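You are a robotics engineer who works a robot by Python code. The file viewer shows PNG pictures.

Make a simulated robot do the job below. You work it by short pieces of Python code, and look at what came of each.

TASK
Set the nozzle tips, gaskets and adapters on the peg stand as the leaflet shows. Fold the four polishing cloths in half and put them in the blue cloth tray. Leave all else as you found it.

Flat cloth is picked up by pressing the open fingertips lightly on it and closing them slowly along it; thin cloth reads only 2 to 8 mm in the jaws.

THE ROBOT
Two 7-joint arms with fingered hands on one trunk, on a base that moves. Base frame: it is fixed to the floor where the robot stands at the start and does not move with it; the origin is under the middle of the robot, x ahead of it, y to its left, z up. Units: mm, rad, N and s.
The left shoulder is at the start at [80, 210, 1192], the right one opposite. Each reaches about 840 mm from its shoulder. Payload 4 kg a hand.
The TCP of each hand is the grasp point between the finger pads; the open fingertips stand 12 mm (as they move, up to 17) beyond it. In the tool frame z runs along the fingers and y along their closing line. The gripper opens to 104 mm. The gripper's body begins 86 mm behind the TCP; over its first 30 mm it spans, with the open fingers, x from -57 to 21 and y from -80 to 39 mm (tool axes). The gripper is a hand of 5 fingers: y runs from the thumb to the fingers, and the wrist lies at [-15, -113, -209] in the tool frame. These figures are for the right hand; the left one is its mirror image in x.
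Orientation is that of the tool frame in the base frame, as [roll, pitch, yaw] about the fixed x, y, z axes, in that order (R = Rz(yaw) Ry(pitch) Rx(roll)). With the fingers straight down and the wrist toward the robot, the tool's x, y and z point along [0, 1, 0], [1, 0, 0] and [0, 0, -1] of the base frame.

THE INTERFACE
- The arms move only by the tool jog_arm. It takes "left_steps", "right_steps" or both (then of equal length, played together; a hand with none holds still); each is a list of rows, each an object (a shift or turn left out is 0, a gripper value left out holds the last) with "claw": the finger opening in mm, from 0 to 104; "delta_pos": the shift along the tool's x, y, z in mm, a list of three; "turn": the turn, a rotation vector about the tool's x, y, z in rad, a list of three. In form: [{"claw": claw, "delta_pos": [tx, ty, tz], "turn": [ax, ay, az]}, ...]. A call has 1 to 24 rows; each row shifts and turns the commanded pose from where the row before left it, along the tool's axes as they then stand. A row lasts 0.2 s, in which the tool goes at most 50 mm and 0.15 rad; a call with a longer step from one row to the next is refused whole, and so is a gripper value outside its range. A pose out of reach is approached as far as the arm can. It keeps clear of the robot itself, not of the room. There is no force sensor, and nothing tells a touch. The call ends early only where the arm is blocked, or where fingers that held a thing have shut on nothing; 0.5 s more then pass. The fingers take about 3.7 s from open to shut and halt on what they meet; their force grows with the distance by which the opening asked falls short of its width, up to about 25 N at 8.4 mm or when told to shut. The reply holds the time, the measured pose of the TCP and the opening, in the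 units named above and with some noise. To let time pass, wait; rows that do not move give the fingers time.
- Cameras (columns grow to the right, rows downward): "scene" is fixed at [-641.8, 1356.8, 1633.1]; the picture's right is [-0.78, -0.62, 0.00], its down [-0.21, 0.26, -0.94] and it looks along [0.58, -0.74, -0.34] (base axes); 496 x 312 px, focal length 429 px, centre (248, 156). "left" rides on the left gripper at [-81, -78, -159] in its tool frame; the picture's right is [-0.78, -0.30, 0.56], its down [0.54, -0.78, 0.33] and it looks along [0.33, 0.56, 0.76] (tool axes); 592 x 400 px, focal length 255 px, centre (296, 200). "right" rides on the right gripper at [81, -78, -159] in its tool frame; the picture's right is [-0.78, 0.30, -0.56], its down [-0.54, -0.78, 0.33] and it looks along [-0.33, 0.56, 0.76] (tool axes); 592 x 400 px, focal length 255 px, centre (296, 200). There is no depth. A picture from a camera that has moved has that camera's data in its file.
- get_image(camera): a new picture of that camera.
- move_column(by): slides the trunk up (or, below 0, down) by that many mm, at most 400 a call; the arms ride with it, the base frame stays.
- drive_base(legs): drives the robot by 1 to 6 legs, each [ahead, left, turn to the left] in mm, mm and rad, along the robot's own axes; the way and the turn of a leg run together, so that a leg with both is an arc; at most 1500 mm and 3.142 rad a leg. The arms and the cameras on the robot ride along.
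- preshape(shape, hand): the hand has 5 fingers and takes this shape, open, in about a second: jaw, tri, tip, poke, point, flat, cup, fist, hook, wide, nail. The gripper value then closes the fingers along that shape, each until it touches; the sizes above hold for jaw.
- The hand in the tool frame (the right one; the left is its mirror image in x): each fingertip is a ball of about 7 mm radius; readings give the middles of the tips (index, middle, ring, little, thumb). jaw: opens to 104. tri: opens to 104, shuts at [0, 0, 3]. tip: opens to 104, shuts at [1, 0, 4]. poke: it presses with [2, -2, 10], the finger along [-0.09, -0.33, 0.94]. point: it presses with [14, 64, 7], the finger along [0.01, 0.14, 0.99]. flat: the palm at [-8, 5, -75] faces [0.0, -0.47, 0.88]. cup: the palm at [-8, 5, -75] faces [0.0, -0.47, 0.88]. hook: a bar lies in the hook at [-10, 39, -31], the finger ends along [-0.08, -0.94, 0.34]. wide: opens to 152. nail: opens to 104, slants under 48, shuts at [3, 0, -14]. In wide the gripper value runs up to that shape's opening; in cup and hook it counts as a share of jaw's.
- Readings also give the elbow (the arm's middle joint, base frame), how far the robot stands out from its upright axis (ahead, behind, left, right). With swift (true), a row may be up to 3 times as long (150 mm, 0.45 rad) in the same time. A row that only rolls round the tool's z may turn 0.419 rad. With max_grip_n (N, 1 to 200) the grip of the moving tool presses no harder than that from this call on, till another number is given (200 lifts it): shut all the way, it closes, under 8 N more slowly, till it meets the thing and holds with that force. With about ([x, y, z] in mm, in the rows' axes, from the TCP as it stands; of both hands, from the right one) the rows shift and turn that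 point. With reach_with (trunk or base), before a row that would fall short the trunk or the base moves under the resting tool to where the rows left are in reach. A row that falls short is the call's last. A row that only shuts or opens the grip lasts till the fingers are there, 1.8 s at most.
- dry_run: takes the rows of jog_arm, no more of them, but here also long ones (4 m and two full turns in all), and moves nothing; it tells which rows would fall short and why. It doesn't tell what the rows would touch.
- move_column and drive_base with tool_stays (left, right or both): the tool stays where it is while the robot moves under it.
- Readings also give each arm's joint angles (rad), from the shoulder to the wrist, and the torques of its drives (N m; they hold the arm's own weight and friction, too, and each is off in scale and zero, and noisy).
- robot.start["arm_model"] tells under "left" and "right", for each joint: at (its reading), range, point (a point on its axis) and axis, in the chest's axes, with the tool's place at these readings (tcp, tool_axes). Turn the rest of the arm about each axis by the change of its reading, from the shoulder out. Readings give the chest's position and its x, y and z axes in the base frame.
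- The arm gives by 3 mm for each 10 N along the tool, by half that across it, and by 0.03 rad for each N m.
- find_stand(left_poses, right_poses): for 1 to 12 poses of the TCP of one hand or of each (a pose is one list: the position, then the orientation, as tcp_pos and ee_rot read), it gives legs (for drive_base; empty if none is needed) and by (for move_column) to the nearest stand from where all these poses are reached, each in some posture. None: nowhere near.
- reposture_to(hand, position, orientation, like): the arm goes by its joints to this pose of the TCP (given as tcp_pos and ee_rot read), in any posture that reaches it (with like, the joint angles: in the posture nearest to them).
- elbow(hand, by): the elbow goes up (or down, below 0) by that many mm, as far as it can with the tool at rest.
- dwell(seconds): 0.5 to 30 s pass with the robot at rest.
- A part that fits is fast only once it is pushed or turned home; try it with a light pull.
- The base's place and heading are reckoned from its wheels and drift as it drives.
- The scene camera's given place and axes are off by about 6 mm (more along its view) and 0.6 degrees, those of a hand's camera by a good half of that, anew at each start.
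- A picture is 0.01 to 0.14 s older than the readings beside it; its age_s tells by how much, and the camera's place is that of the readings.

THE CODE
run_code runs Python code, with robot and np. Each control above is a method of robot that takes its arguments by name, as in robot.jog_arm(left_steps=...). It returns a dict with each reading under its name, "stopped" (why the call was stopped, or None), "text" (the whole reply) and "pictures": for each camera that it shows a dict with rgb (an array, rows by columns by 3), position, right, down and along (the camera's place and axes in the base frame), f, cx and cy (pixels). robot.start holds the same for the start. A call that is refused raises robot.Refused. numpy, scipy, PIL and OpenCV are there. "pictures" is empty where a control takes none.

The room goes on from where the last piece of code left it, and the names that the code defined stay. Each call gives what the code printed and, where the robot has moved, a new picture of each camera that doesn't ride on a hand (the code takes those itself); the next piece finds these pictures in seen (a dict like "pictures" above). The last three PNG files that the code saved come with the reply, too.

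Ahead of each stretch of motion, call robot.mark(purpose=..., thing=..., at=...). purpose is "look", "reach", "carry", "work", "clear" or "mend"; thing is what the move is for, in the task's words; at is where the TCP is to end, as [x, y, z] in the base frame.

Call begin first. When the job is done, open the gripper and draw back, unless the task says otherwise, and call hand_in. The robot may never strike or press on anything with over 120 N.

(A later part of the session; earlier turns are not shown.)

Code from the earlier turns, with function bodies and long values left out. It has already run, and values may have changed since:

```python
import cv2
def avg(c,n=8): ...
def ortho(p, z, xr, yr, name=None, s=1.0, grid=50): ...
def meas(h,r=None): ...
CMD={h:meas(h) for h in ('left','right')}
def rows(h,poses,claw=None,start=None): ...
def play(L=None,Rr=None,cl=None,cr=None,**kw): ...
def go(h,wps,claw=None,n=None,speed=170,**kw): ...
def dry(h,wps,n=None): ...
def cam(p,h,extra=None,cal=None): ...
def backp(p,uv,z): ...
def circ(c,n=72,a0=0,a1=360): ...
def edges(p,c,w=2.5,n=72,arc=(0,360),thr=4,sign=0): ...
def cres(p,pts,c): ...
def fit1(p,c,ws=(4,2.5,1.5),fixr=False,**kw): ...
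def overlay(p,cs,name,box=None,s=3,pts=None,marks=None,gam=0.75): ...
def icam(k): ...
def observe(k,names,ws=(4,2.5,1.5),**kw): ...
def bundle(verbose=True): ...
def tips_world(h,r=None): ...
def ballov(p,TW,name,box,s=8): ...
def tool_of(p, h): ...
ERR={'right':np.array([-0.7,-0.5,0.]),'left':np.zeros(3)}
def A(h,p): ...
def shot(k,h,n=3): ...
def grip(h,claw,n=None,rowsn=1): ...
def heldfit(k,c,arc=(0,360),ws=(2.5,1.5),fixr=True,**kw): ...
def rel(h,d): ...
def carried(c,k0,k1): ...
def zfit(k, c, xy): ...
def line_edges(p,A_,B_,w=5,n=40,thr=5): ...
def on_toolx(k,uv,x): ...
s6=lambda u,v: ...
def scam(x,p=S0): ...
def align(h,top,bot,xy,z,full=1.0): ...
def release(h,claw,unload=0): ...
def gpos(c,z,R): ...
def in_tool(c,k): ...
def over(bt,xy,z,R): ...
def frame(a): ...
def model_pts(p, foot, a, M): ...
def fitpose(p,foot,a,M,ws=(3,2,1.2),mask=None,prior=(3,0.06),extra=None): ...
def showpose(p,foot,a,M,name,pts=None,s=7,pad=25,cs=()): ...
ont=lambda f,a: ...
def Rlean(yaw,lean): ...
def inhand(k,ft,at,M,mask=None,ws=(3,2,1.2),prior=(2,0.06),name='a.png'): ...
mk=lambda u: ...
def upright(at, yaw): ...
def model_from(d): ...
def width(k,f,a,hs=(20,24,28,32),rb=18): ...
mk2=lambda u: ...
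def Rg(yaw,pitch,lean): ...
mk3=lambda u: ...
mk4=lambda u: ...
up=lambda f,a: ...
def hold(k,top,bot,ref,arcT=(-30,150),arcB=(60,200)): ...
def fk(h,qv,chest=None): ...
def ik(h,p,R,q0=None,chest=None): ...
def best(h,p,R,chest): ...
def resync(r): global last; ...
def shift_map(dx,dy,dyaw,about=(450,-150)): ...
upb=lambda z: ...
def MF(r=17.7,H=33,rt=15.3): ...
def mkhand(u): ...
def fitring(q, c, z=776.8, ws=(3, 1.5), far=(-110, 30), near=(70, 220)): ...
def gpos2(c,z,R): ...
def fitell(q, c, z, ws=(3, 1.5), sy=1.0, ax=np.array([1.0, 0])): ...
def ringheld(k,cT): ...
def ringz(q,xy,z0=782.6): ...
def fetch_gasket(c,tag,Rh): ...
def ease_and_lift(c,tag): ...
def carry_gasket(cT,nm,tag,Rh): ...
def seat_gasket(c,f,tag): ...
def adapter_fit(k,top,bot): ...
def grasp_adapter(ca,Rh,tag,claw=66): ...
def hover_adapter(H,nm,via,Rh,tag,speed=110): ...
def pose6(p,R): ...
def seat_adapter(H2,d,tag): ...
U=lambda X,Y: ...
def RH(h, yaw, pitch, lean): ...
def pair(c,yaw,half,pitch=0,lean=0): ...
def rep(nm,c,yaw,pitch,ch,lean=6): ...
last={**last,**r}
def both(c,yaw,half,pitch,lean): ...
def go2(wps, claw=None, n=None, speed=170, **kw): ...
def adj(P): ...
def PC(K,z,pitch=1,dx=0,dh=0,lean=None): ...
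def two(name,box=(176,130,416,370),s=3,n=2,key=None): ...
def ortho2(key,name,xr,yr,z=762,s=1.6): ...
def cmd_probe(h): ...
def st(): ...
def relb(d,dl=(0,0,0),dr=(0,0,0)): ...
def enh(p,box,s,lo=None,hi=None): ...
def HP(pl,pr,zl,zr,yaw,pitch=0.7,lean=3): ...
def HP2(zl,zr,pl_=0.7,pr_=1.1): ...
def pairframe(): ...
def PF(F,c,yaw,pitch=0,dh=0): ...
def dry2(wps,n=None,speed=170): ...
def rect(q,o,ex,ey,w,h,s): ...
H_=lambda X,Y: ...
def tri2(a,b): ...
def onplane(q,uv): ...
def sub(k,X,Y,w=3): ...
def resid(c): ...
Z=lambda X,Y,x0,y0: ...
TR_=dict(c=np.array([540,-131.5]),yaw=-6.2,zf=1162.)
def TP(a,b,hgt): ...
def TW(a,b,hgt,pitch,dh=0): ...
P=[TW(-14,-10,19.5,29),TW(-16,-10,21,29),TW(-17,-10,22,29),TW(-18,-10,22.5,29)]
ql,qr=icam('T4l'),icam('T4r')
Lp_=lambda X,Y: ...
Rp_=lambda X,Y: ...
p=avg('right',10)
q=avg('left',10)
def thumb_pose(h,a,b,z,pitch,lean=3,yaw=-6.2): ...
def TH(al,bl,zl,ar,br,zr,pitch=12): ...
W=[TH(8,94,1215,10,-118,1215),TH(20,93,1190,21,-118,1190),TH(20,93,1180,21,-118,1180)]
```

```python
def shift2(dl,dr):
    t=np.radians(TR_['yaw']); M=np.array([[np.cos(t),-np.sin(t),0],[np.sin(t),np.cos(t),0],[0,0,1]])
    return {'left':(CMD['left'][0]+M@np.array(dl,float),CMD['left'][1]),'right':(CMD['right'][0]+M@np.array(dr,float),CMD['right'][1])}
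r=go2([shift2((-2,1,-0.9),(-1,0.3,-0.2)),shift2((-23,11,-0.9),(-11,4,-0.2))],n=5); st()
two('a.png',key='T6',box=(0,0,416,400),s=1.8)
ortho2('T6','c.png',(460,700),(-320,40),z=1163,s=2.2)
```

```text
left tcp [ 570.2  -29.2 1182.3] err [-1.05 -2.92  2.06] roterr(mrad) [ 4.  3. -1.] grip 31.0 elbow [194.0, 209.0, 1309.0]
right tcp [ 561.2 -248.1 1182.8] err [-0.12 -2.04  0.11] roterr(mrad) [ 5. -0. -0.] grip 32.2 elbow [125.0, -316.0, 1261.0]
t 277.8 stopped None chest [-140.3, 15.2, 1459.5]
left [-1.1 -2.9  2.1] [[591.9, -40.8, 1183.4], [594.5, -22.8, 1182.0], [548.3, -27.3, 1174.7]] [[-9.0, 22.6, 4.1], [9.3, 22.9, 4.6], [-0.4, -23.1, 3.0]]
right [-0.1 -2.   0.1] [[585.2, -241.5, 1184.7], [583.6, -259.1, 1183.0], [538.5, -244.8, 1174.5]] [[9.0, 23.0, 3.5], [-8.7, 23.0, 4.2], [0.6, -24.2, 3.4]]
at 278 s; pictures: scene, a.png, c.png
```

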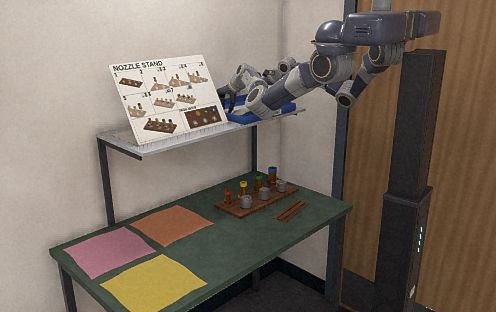

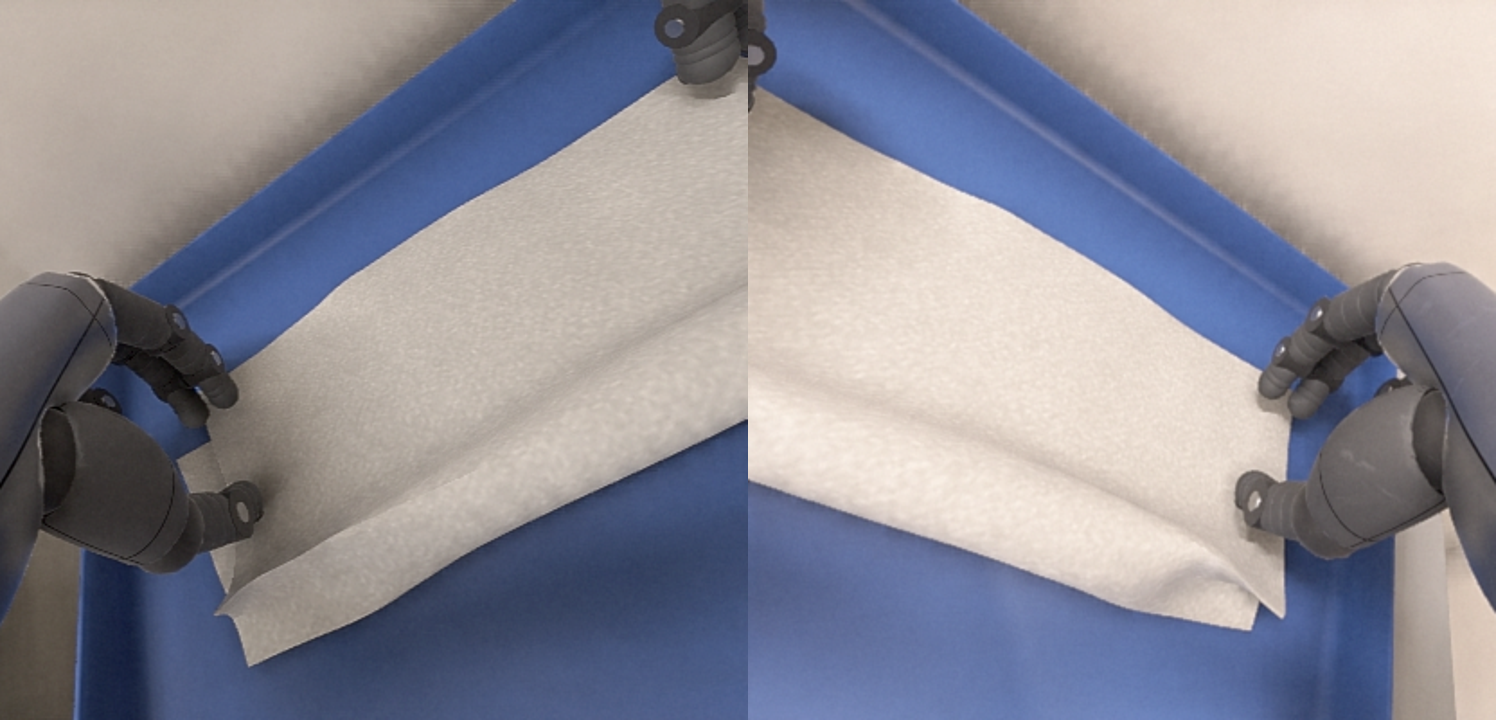

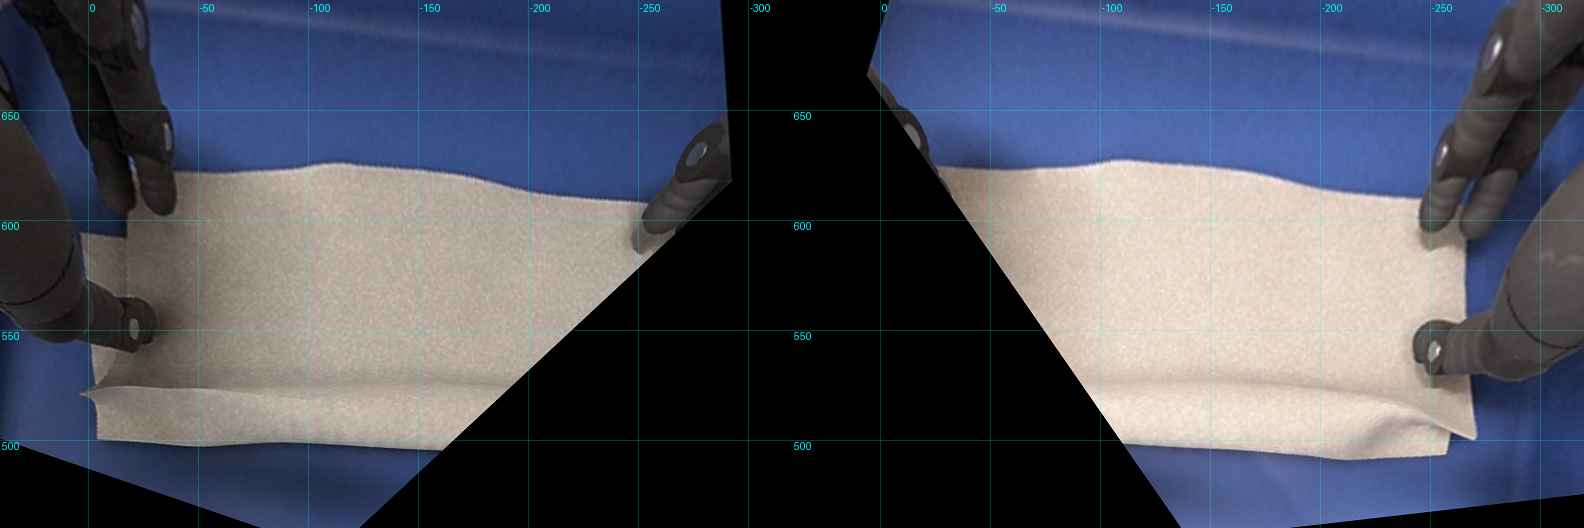

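```python
robot.mark(purpose='mend',thing='white polishing cloth',at=[516,-24,1178])
R0=RH('left',-4,0.3,3); tg=np.array([517,-24,1178.2])
r=go('left',[(rel('left',(-3,0,22)),None),(A('left',tg+[14,0,28]),RH('left',-4,4,3)),(A('left',tg+[0,0,14]),R0),(A('left',tg),R0)],claw=30,speed=90); st()
two('a.png',key='T7',box=(96,100,416,400),s=2.4)
ortho2('T7','c.png',(460,700),(-320,40),z=1163,s=2.2)
```

```text
left tcp [ 516.4  -23.4 1178.1] err [-1.   -2.78  0.53] roterr(mrad) [ 3.  1. -4.] grip 29.0 elbow [191.0, 210.0, 1303.0]
t 279.7 stopped None chest [-140.1, 15.6, 1459.4]
left [-1.  -2.8  0.5] [[537.3, -34.0, 1174.4], [538.4, -15.4, 1173.7], [492.9, -20.6, 1174.7]] [[-8.8, 21.6, 4.2], [9.8, 21.3, 4.0], [1.2, -23.7, 3.3]]
right [-0.8 -1.6  0.5] [[584.5, -241.1, 1185.0], [582.9, -258.7, 1183.3], [538.6, -244.6, 1175.2]] [[9.0, 23.0, 3.5], [-8.7, 23.0, 4.2], [0.5, -23.3, 3.3]]
at 280 s; pictures: scene, a.png, c.png
```

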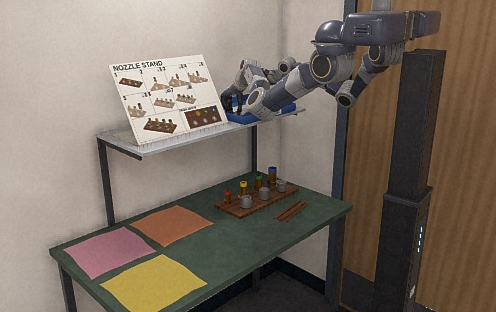

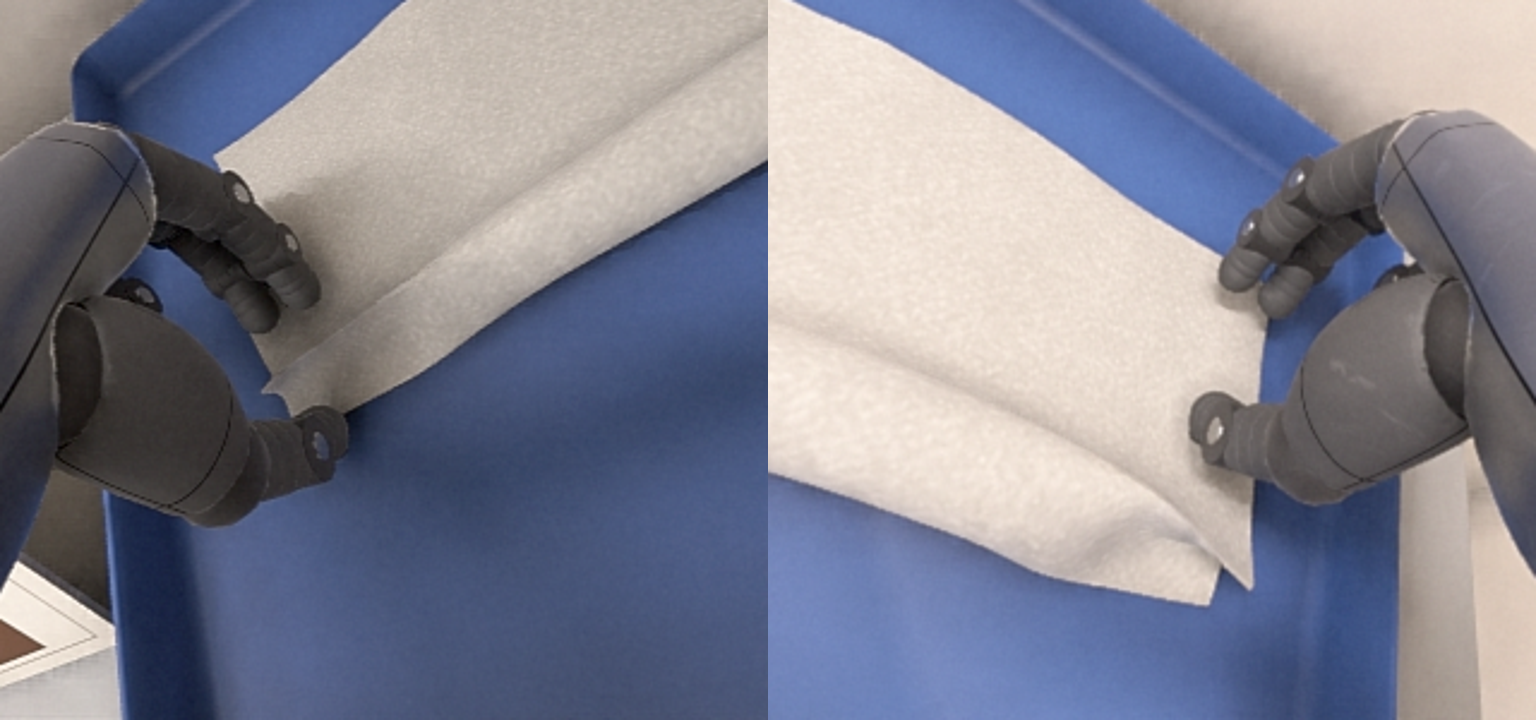

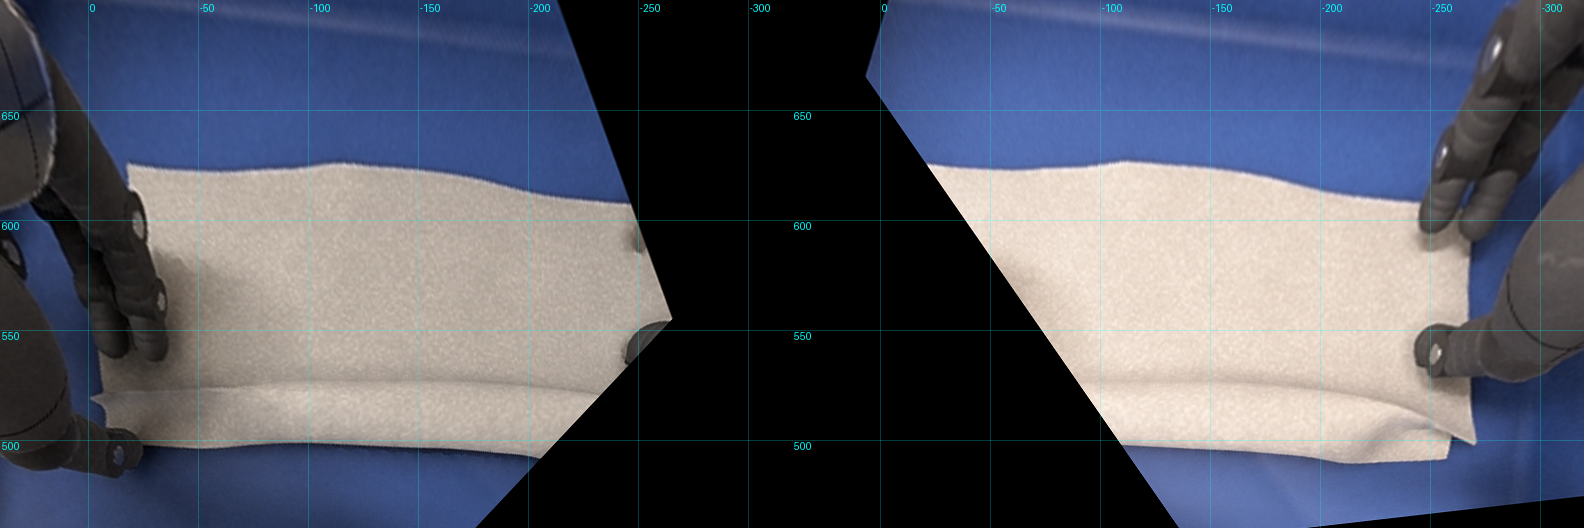

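```python
r=grip('left',0,10); st()
two('a.png',key='T8',box=(96,100,416,400),s=2.4)
if r['left_grip_width']>1.5:
    r=go('left',[(rel('left',(-5,1,24)),None)],n=4); st()
    two('b.png',key='T9',box=(96,100,416,400),s=2.4)
    ortho2('T9','c.png',(460,700),(-320,40),z=1163,s=2.2)
```

```text
left tcp [ 516.2  -23.3 1178.2] err [-1.2  -2.68  0.63] roterr(mrad) [ 4.  3. -4.] grip 0.0 elbow [191.0, 210.0, 1303.0]
t 281.8 stopped None chest [-140.5, 15.5, 1459.4]
[[-10.6, 4.0, 3.8], [8.7, 5.2, 4.6], [25.2, -6.8, -59.7], [36.2, -7.7, -65.3], [0.2, -8.5, 3.7]]
left [-1.2 -2.7  0.6] [[519.4, -34.3, 1174.9], [522.0, -15.2, 1173.2], [507.7, -22.7, 1174.5]] [[-10.6, 4.0, 3.8], [8.7, 5.2, 4.6], [0.2, -8.5, 3.7]]
right [-1.  -1.8  0.3] [[584.3, -241.3, 1184.8], [582.7, -258.9, 1183.1], [538.4, -244.8, 1175.0]] [[9.0, 23.0, 3.5], [-8.7, 23.0, 4.2], [0.5, -23.3, 3.3]]
at 284 s; pictures: scene, a.png
```

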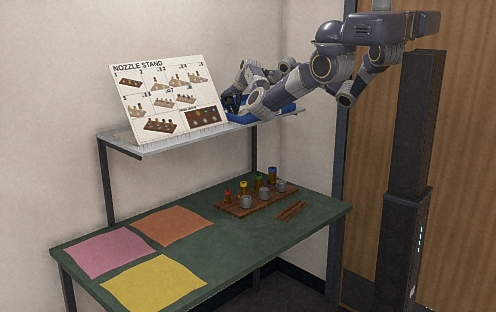

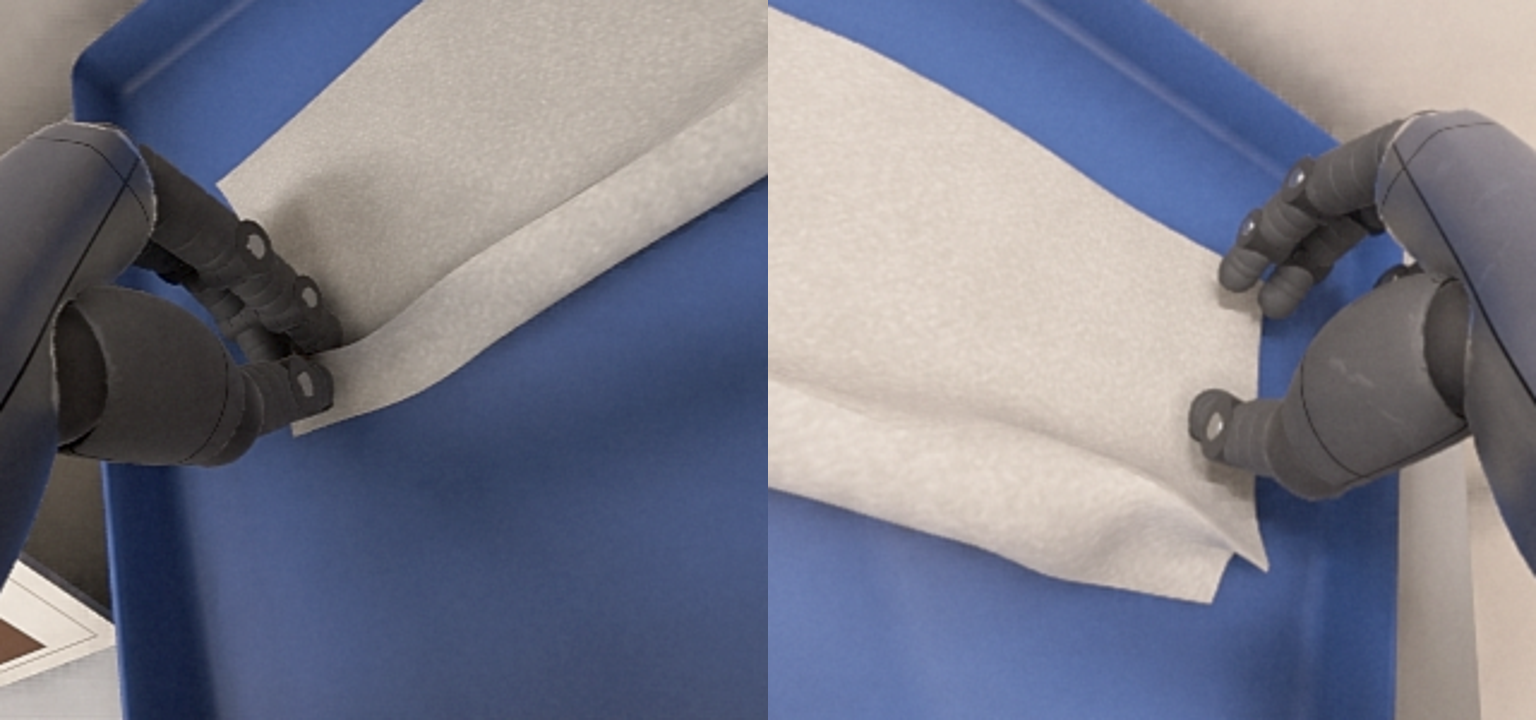

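```python
r=go('left',[(rel('left',(-6,1,24)),None)],n=4); st()
two('b.png',key='T9',box=(96,100,416,400),s=2.4)
ortho2('T9','c.png',(460,700),(-320,40),z=1163,s=2.2)
```

```text
left tcp [ 511.1  -22.2 1201.9] err [-0.3  -2.58  0.33] roterr(mrad) [ 3.  1. -2.] grip 0.0 elbow [195.0, 211.0, 1309.0]
t 285.0 stopped None chest [-140.3, 15.5, 1459.4]
left [-0.3 -2.6  0.3] [[514.3, -33.2, 1198.6], [516.1, -13.8, 1197.4], [502.6, -21.6, 1198.2]] [[-10.6, 4.0, 3.8], [8.9, 4.4, 4.1], [0.2, -8.5, 3.7]]
right [-0.9 -1.7  0.5] [[584.4, -241.2, 1185.0], [582.8, -258.8, 1183.3], [538.5, -244.7, 1175.2]] [[9.0, 23.0, 3.5], [-8.7, 23.0, 4.2], [0.5, -23.3, 3.3]]
at 285 s; pictures: scene, b.png, c.png
```

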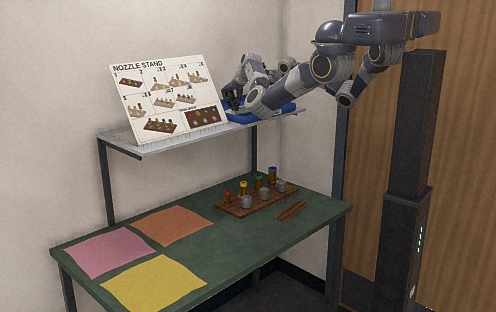

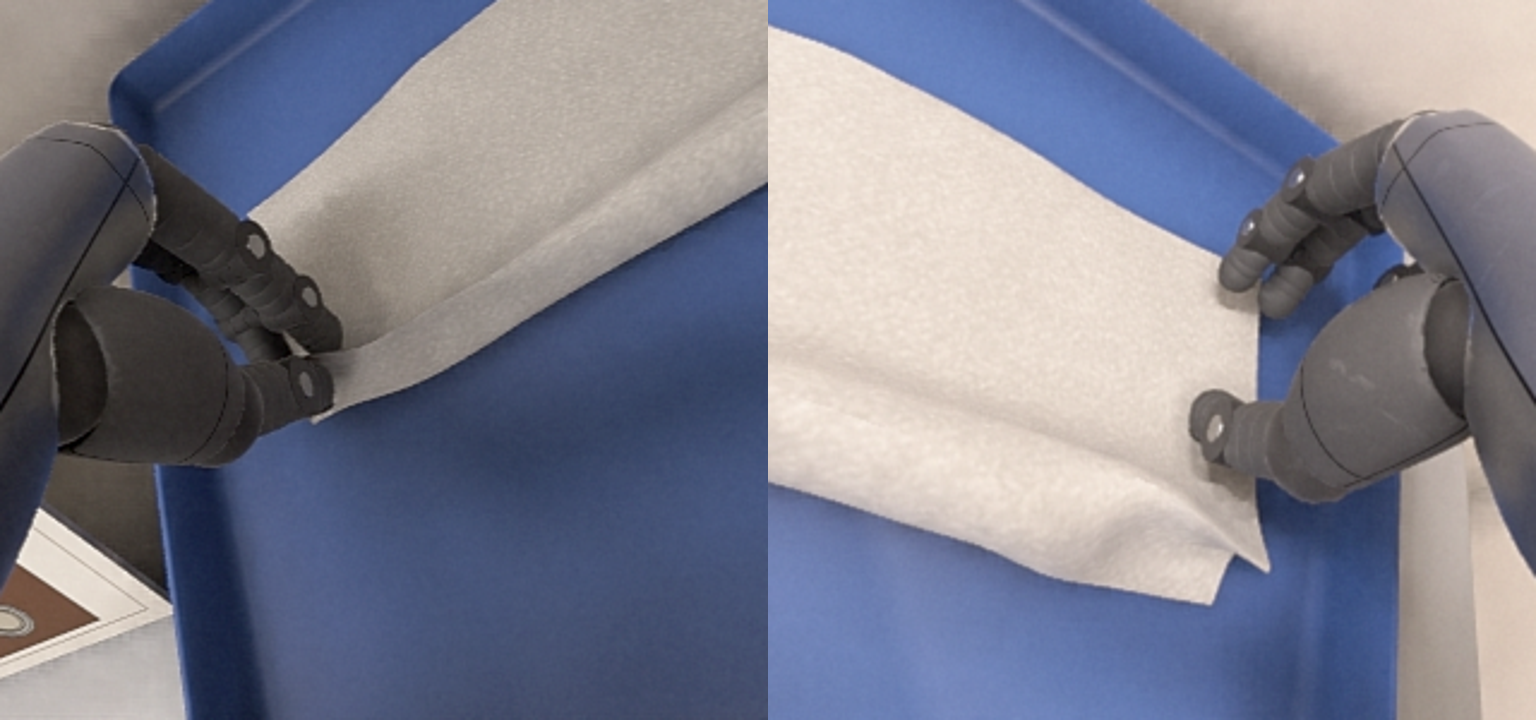

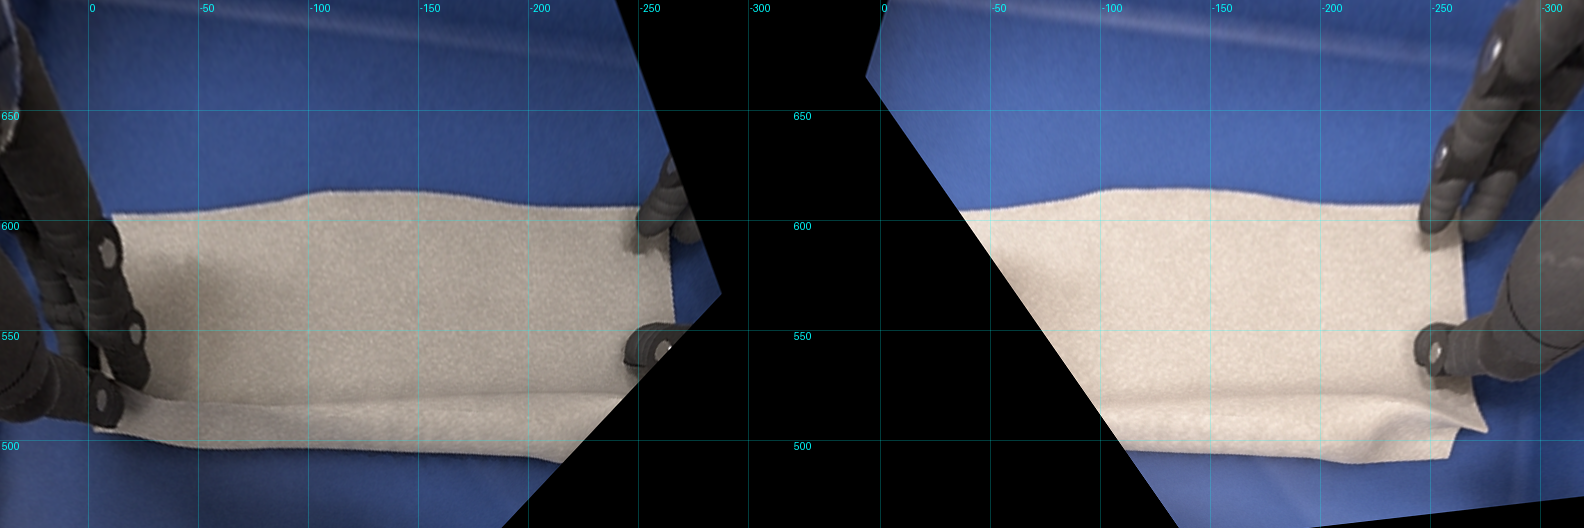

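```python
R1=RH('left',-4,18,3)
r=go('left',[(A('left',[497,-19,1197]),RH('left',-4,8,3)),(A('left',[484,-18,1181]),R1)],n=5); st()
two('a.png',key='T10',box=(96,100,416,400),s=2.4)
ortho2('T10','c.png',(460,700),(-320,40),z=1163,s=2.2)
```

```text
left tcp [ 483.4  -17.2 1180.6] err [-1.   -2.58  0.23] roterr(mrad) [ 4.  2. -1.] grip 0.0 elbow [142.0, 249.0, 1244.0]
t 286.5 stopped None chest [-140.6, 15.5, 1460.3]
left [-1.  -2.6  0.2] [[487.4, -28.3, 1178.7], [489.6, -7.9, 1178.4], [476.5, -16.7, 1174.5]] [[-10.6, 4.0, 3.8], [9.9, 4.6, 3.3], [0.2, -8.5, 3.7]]
right [-0.9 -1.6  0.3] [[584.4, -241.1, 1184.9], [582.8, -258.7, 1183.2], [538.5, -244.6, 1175.0]] [[9.0, 23.0, 3.5], [-8.7, 23.0, 4.2], [0.5, -23.3, 3.3]]
at 286 s; pictures: scene, a.png, c.png
```

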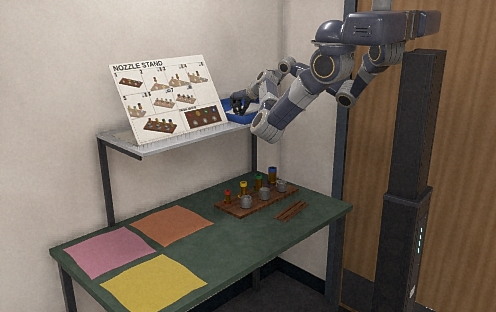

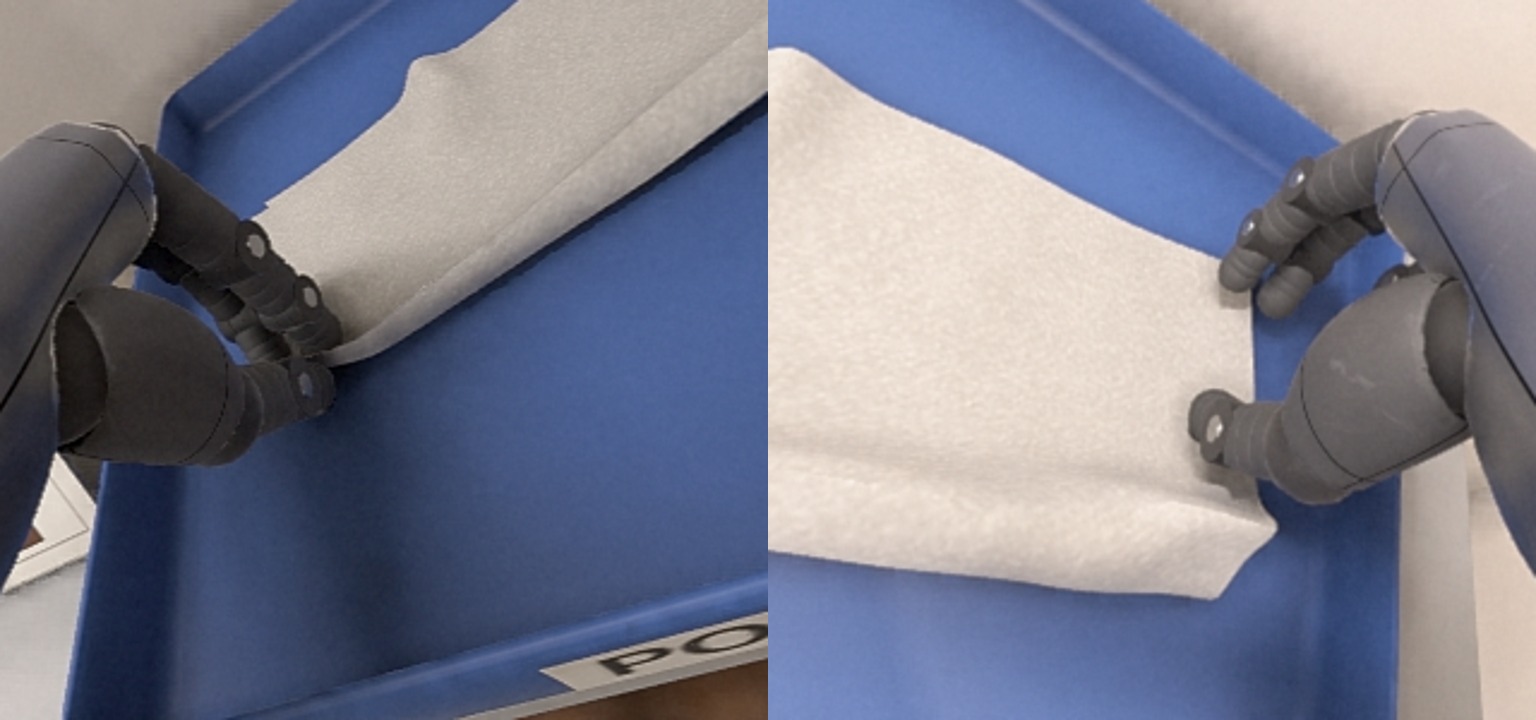

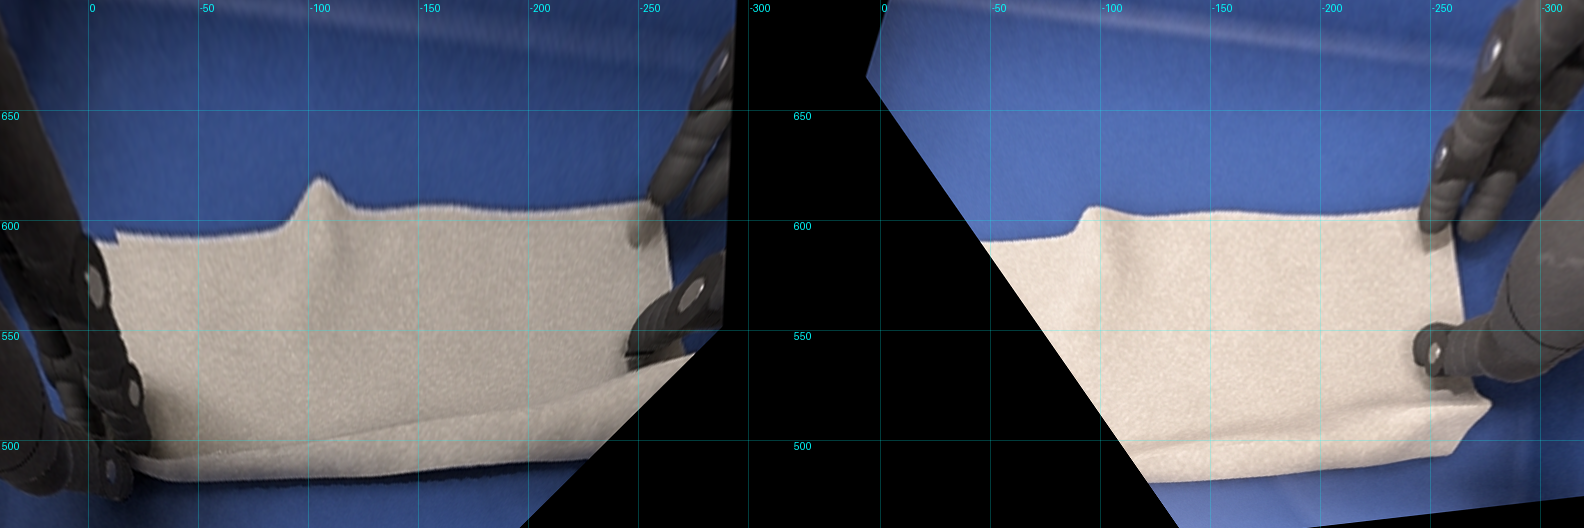

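```python
robot.mark(purpose='clear',thing='white polishing cloth',at=TP(-80,-5,120).round().tolist())
p,R=CMD['left']; ps=[(p+d,R) for d in np.array([[-1,0,1],[-2,0,2.5],[-3,0,3.5],[-4,0,4.]])]
r=play(ps,None,28,None)
def TO(a,b,hgt,pitch,half=108): return adj(pair(TP(a,b,hgt),TR_['yaw'],half,pitch,3))
W=[shift2((-12,0,24),(0,0,26)),TO(-72,-3,80,13),TO(-80,0,122,10)]
r=go2(W,speed=120); st()
two('a.png',key='T11',box=(0,0,416,400),s=1.8)
ortho2('T11','c.png',(400,740),(-340,80),z=1163,s=1.9)
```

```text
left tcp [ 480.   -17.1 1184.9] err [-0.4  -2.48  0.53] roterr(mrad) [ 4.  2. -1.] grip 28.4 elbow [142.0, 249.0, 1243.0]
t 287.6 stopped None chest [-140.6, 15.7, 1460.2]
left tcp [ 472.3  -15.  1283.7] err [-0.23 -2.89  0.33] roterr(mrad) [ 1. -2. -1.] grip 28.1 elbow [189.0, 236.0, 1300.0]
right tcp [ 449.1 -229.6 1284.1] err [-0.45 -1.72 -0.5 ] roterr(mrad) [ 5. -4.  1.] grip 31.6 elbow [106.0, -338.0, 1258.0]
t 289.9 stopped None chest [-140.2, 15.3, 1459.3]
left [-0.2 -2.9  0.3] [[492.5, -26.9, 1283.6], [494.8, -8.7, 1282.7], [450.7, -12.4, 1276.3]] [[-9.4, 21.0, 4.3], [9.0, 21.2, 4.3], [0.4, -22.7, 3.5]]
right [-0.5 -1.7 -0.5] [[473.1, -223.0, 1285.3], [471.5, -240.5, 1283.6], [427.0, -226.5, 1276.8]] [[9.0, 23.0, 3.5], [-8.7, 23.0, 4.2], [0.5, -23.3, 3.3]]
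at 290 s; pictures: scene, a.png, c.png
```

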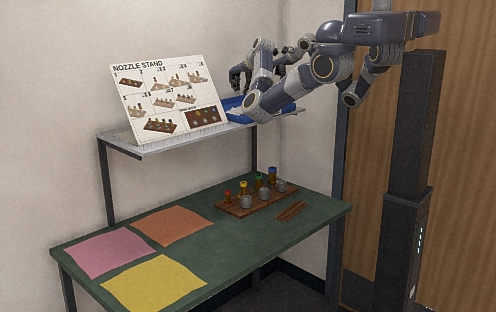

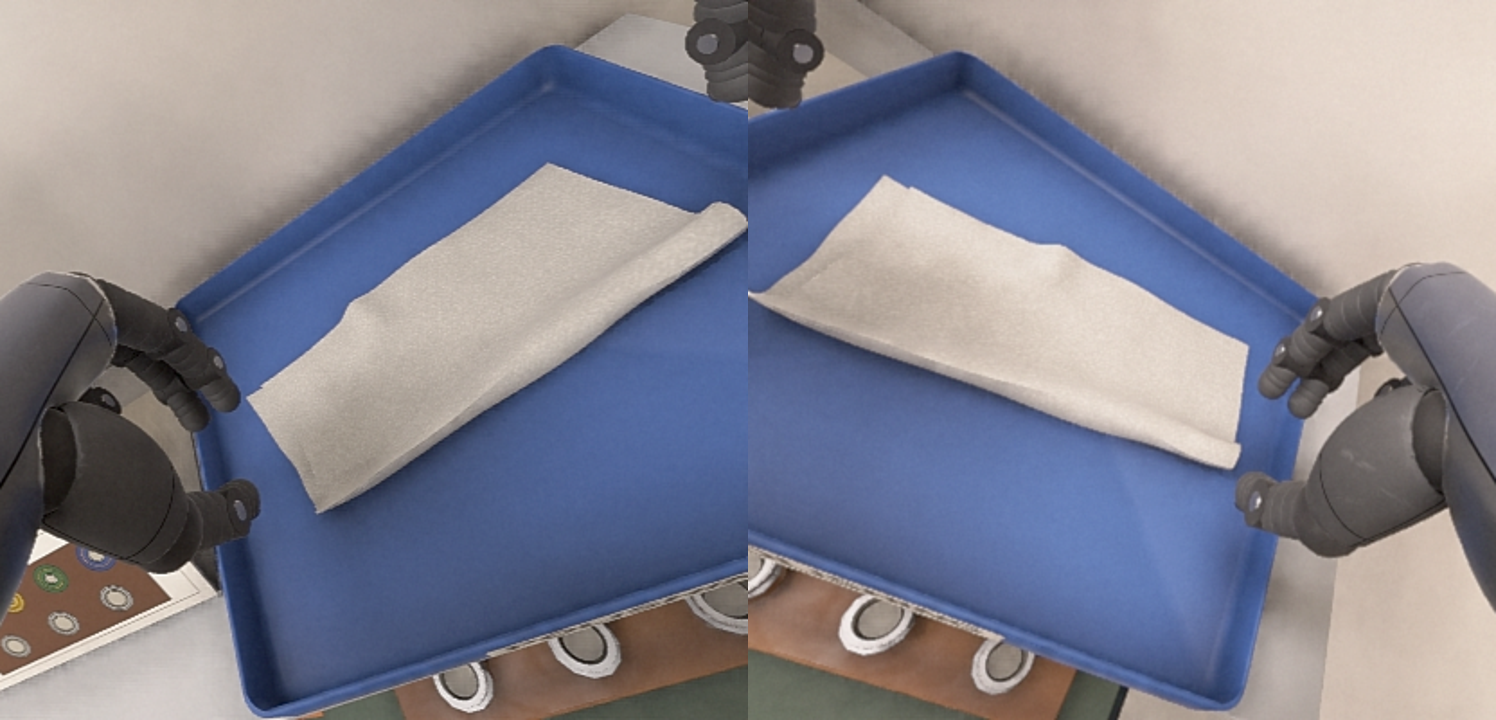

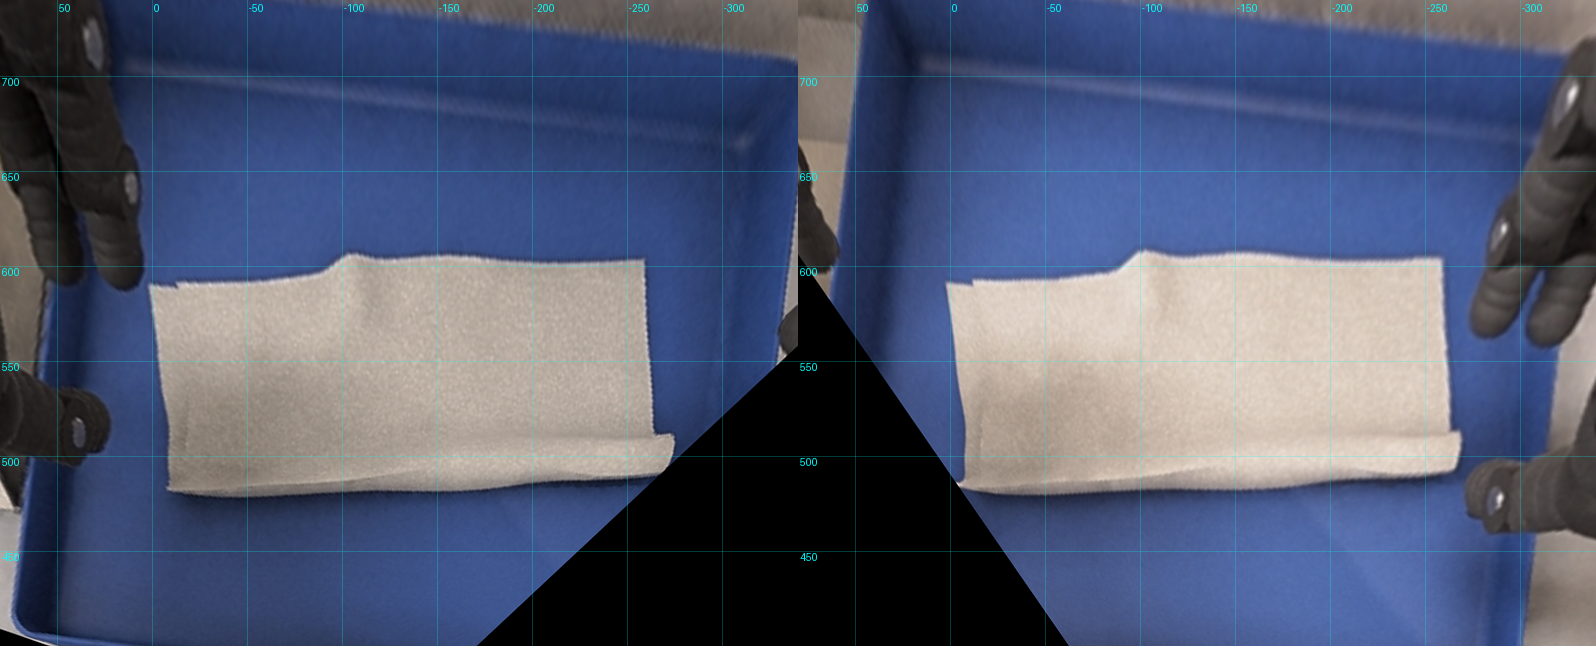

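```python
robot.mark(purpose='reach',thing='orange polishing cloth',at=[585,305,772])
ERR['left']=np.zeros(3); ERR['right']=np.zeros(3)
W=[pair((385,-80,1278),-6,108,10,3),pair((298,-10,1250),-5.5,108,10,3)]
if dry2(W,speed=180):
    r=go2(W,claw=80,speed=180)
    r=robot.drive_base(legs=[[15,310,0]]); resync(r)
    two('a.png',key='O0',box=(0,0,592,400),s=1.3)
    print([tips_world(h).round(0).tolist() for h in ('left','right')])
```

```text
7 every row is in reach

left tcp [ 307.8   95.3 1250.7] err [-0.55 -2.2   0.7 ] roterr(mrad) [ 5. -2. -5.] grip 80.3 elbow [73.0, 306.0, 1205.0]
right tcp [ 287.7 -119.3 1249.7] err [ 0.05 -1.8  -0.3 ] roterr(mrad) [ 1. -2. -3.] grip 80.9 elbow [44.0, -287.0, 1195.0]
t 292.6 stopped None chest [-141.4, 16.2, 1459.8]
base [-131.6, 332.9, 0.006] stopped None L [320.9, 405.7, 1250.8] [2.965, 0.043, 1.46] R [300.5, 191.2, 1249.6] [2.965, -0.057, 1.48] chest [-128.0, 326.9, 1459.8]
[[[365.0, 391.0, 1255.0], [369.0, 410.0, 1255.0], [308.0, 435.0, 1302.0], [307.0, 446.0, 1309.0], [274.0, 410.0, 1240.0]], [[348.0, 196.0, 1254.0], [346.0, 177.0, 1253.0], [281.0, 165.0, 1302.0], [278.0, 153.0, 1308.0], [253.0, 195.0, 1238.0]]]
at 295 s; pictures: scene, a.png
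```

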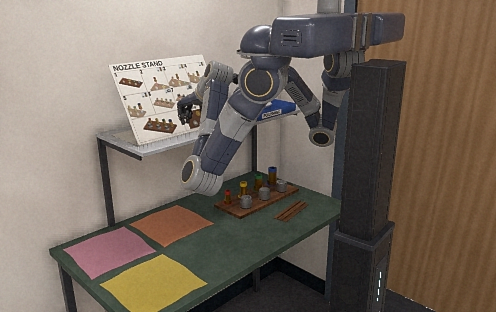

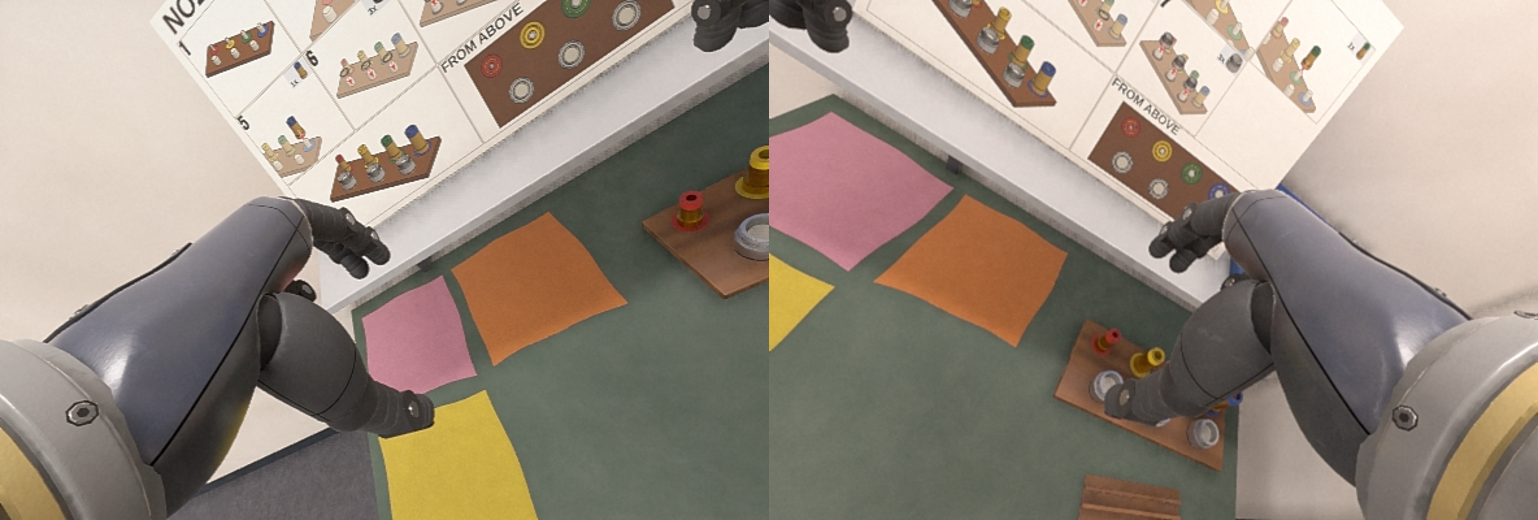

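```python
r=robot.move_column(by=-320); resync(r)
shot('O1l','left',5); shot('O1r','right',5)
ortho2('O1','a.png',(420,780),(130,490),z=761,s=2.1)
def cloth_outline(key,seed,z=761,half=190,s=2):
    # colour mask in the top view of each camera; returns contour points (base xy)
    out={}
    for h in 'lr':
        q=icam(key+h); xr=(seed[0]-half,seed[0]+half); yr=(seed[1]-half,seed[1]+half)
        a=np.array(ortho(q,z,xr,yr,None,s,0)).astype(np.float32); a=cv2.GaussianBlur(a,(0,0),1.0)
        ch=a/(a.sum(2,keepdims=True)+1e-3); n=a.shape[0]//2; ref=np.median(ch[n-40:n+40,n-40:n+40].reshape(-1,3),0)
        m=((np.linalg.norm(ch-ref,axis=2)<0.075)&(a.sum(2)>90)).astype(np.uint8); m=cv2.morphologyEx(m,cv2.MORPH_OPEN,np.ones((3,3)))
        nl,lab=cv2.connectedComponents(m); m=(lab==np.bincount(lab[n-40:n+40,n-40:n+40].ravel()).argmax()).astype(np.uint8)
        c=max(cv2.findContours(m,cv2.RETR_EXTERNAL,cv2.CHAIN_APPROX_NONE)[0],key=len)[:,0,:].astype(float)
        out[h]=np.c_[xr[1]-c[:,1]/s,yr[1]-c[:,0]/s]
    return out
O=cloth_outline('O1',(585,305))
def corners(P,yaw=-6):
    t=np.radians(yaw); a=P@[np.cos(t),np.sin(t)]; b=P@[-np.sin(t),np.cos(t)]
    return {k:P[np.argmax(sa*a+sb*b)] for k,(sa,sb) in dict(FL=(1,1),FR=(1,-1),NL=(-1,1),NR=(-1,-1)).items()}
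for h in O: print(h,corners(O[h]))
```

```text
base [-131.5, 333.4, 0.006] stopped None L [321.1, 409.6, 931.4] [2.965, 0.046, 1.46] R [300.5, 195.0, 930.7] [2.965, -0.055, 1.481] chest [-128.1, 331.0, 1139.5]
l {'FL': array([719., 414.]), 'FR': array([696. , 172.5]), 'NL': array([472. , 441.5]), 'NR': array([448., 199.])}
r {'FL': array([722., 414.]), 'FR': array([698. , 172.5]), 'NL': array([475.5, 443. ]), 'NR': array([448.5, 198.5])}
at 299 s; pictures: scene, a.png
```

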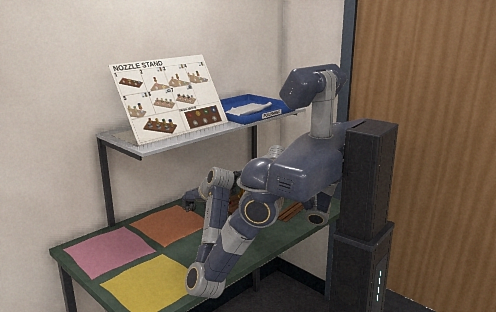

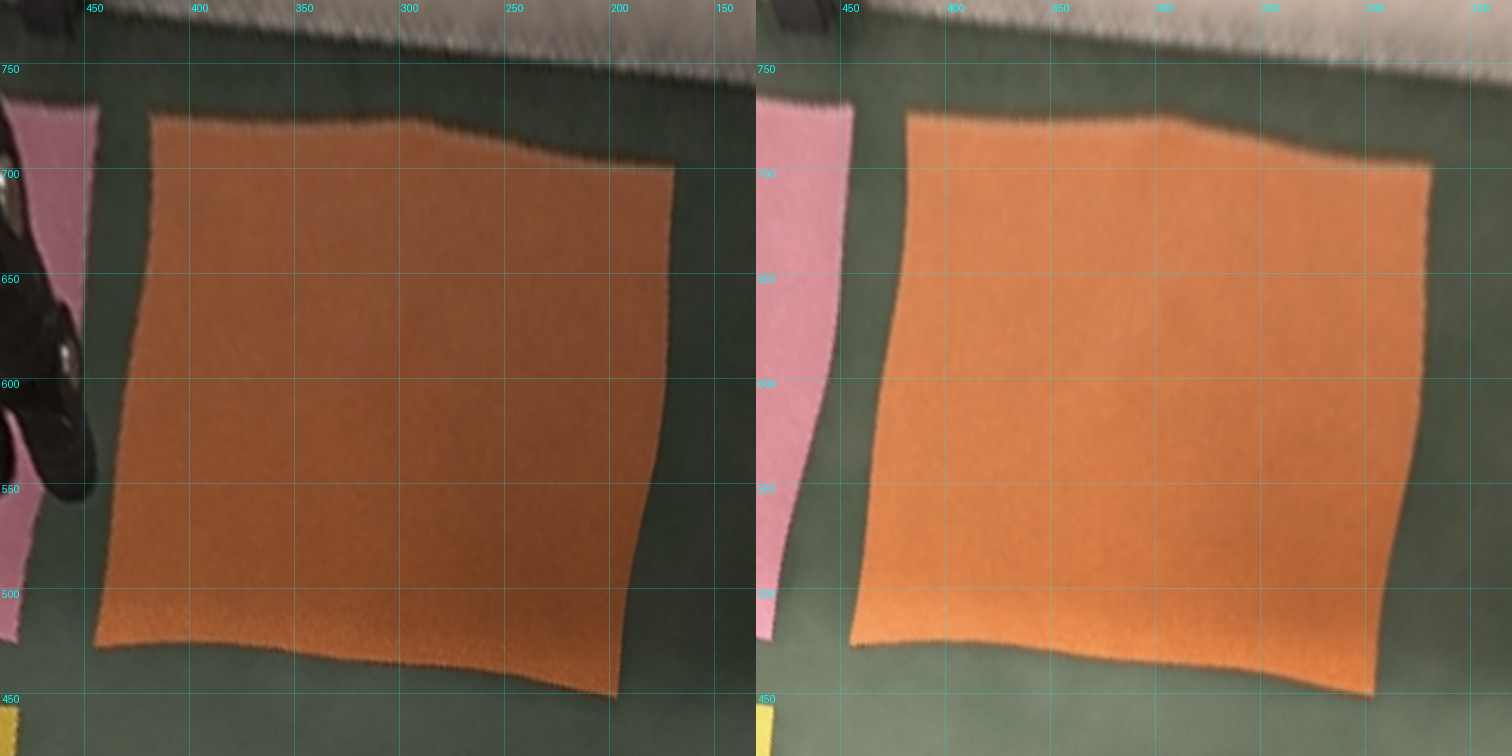

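```python
def PP(K,zl,zr,pitch):
    return adj({'left':(np.r_[K['pl'],zl],RH('left',K['yaw'],pitch,3)),'right':(np.r_[K['pr'],zr],RH('right',K['yaw'],pitch,3))})
KO=dict(pl=np.array([596.,406]),pr=np.array([575.6,196.]),yaw=-5.8)
W=[pair((440,301,872),-5.8,106.5,7,3),pair((555,301,822),-5.8,106,1,3),PP(KO,782,782,-0.5)]
if dry2(W,speed=170):
    r=go2(W,speed=170,max_grip_n=12); st(); ERR.update({h:meas(h)[0]-CMD[h][0] for h in ('left','right')})
    two('a.png',key='O2',box=(56,60,416,400),s=2)
```

```text
11 every row is in reach

left tcp [596.9 404.3 780.8] err [ 0.9 -1.7 -1.2] roterr(mrad) [ 0. -0. -2.] grip 80.3 elbow [207.0, 558.0, 986.0]
right tcp [576.4 194.5 780. ] err [ 0.8 -1.5 -2. ] roterr(mrad) [ 5. -4.  2.] grip 80.9 elbow [183.0, 62.0, 959.0]
t 302.7 stopped None chest [-126.0, 330.8, 1139.3]
left [ 0.9 -1.7 -1.2] [[641.5, 389.9, 776.8], [644.9, 408.7, 776.1], [548.5, 409.0, 778.8]] [[-9.5, 45.9, 4.1], [9.5, 47.3, 3.8], [-0.2, -48.6, 2.4]]
right [ 0.8 -1.5 -2. ] [[623.6, 199.5, 776.3], [621.4, 180.2, 774.8], [527.8, 198.5, 777.0]] [[9.4, 46.5, 4.0], [-10.0, 46.2, 4.4], [-1.0, -48.7, 3.2]]
at 303 s; pictures: scene, a.png
```

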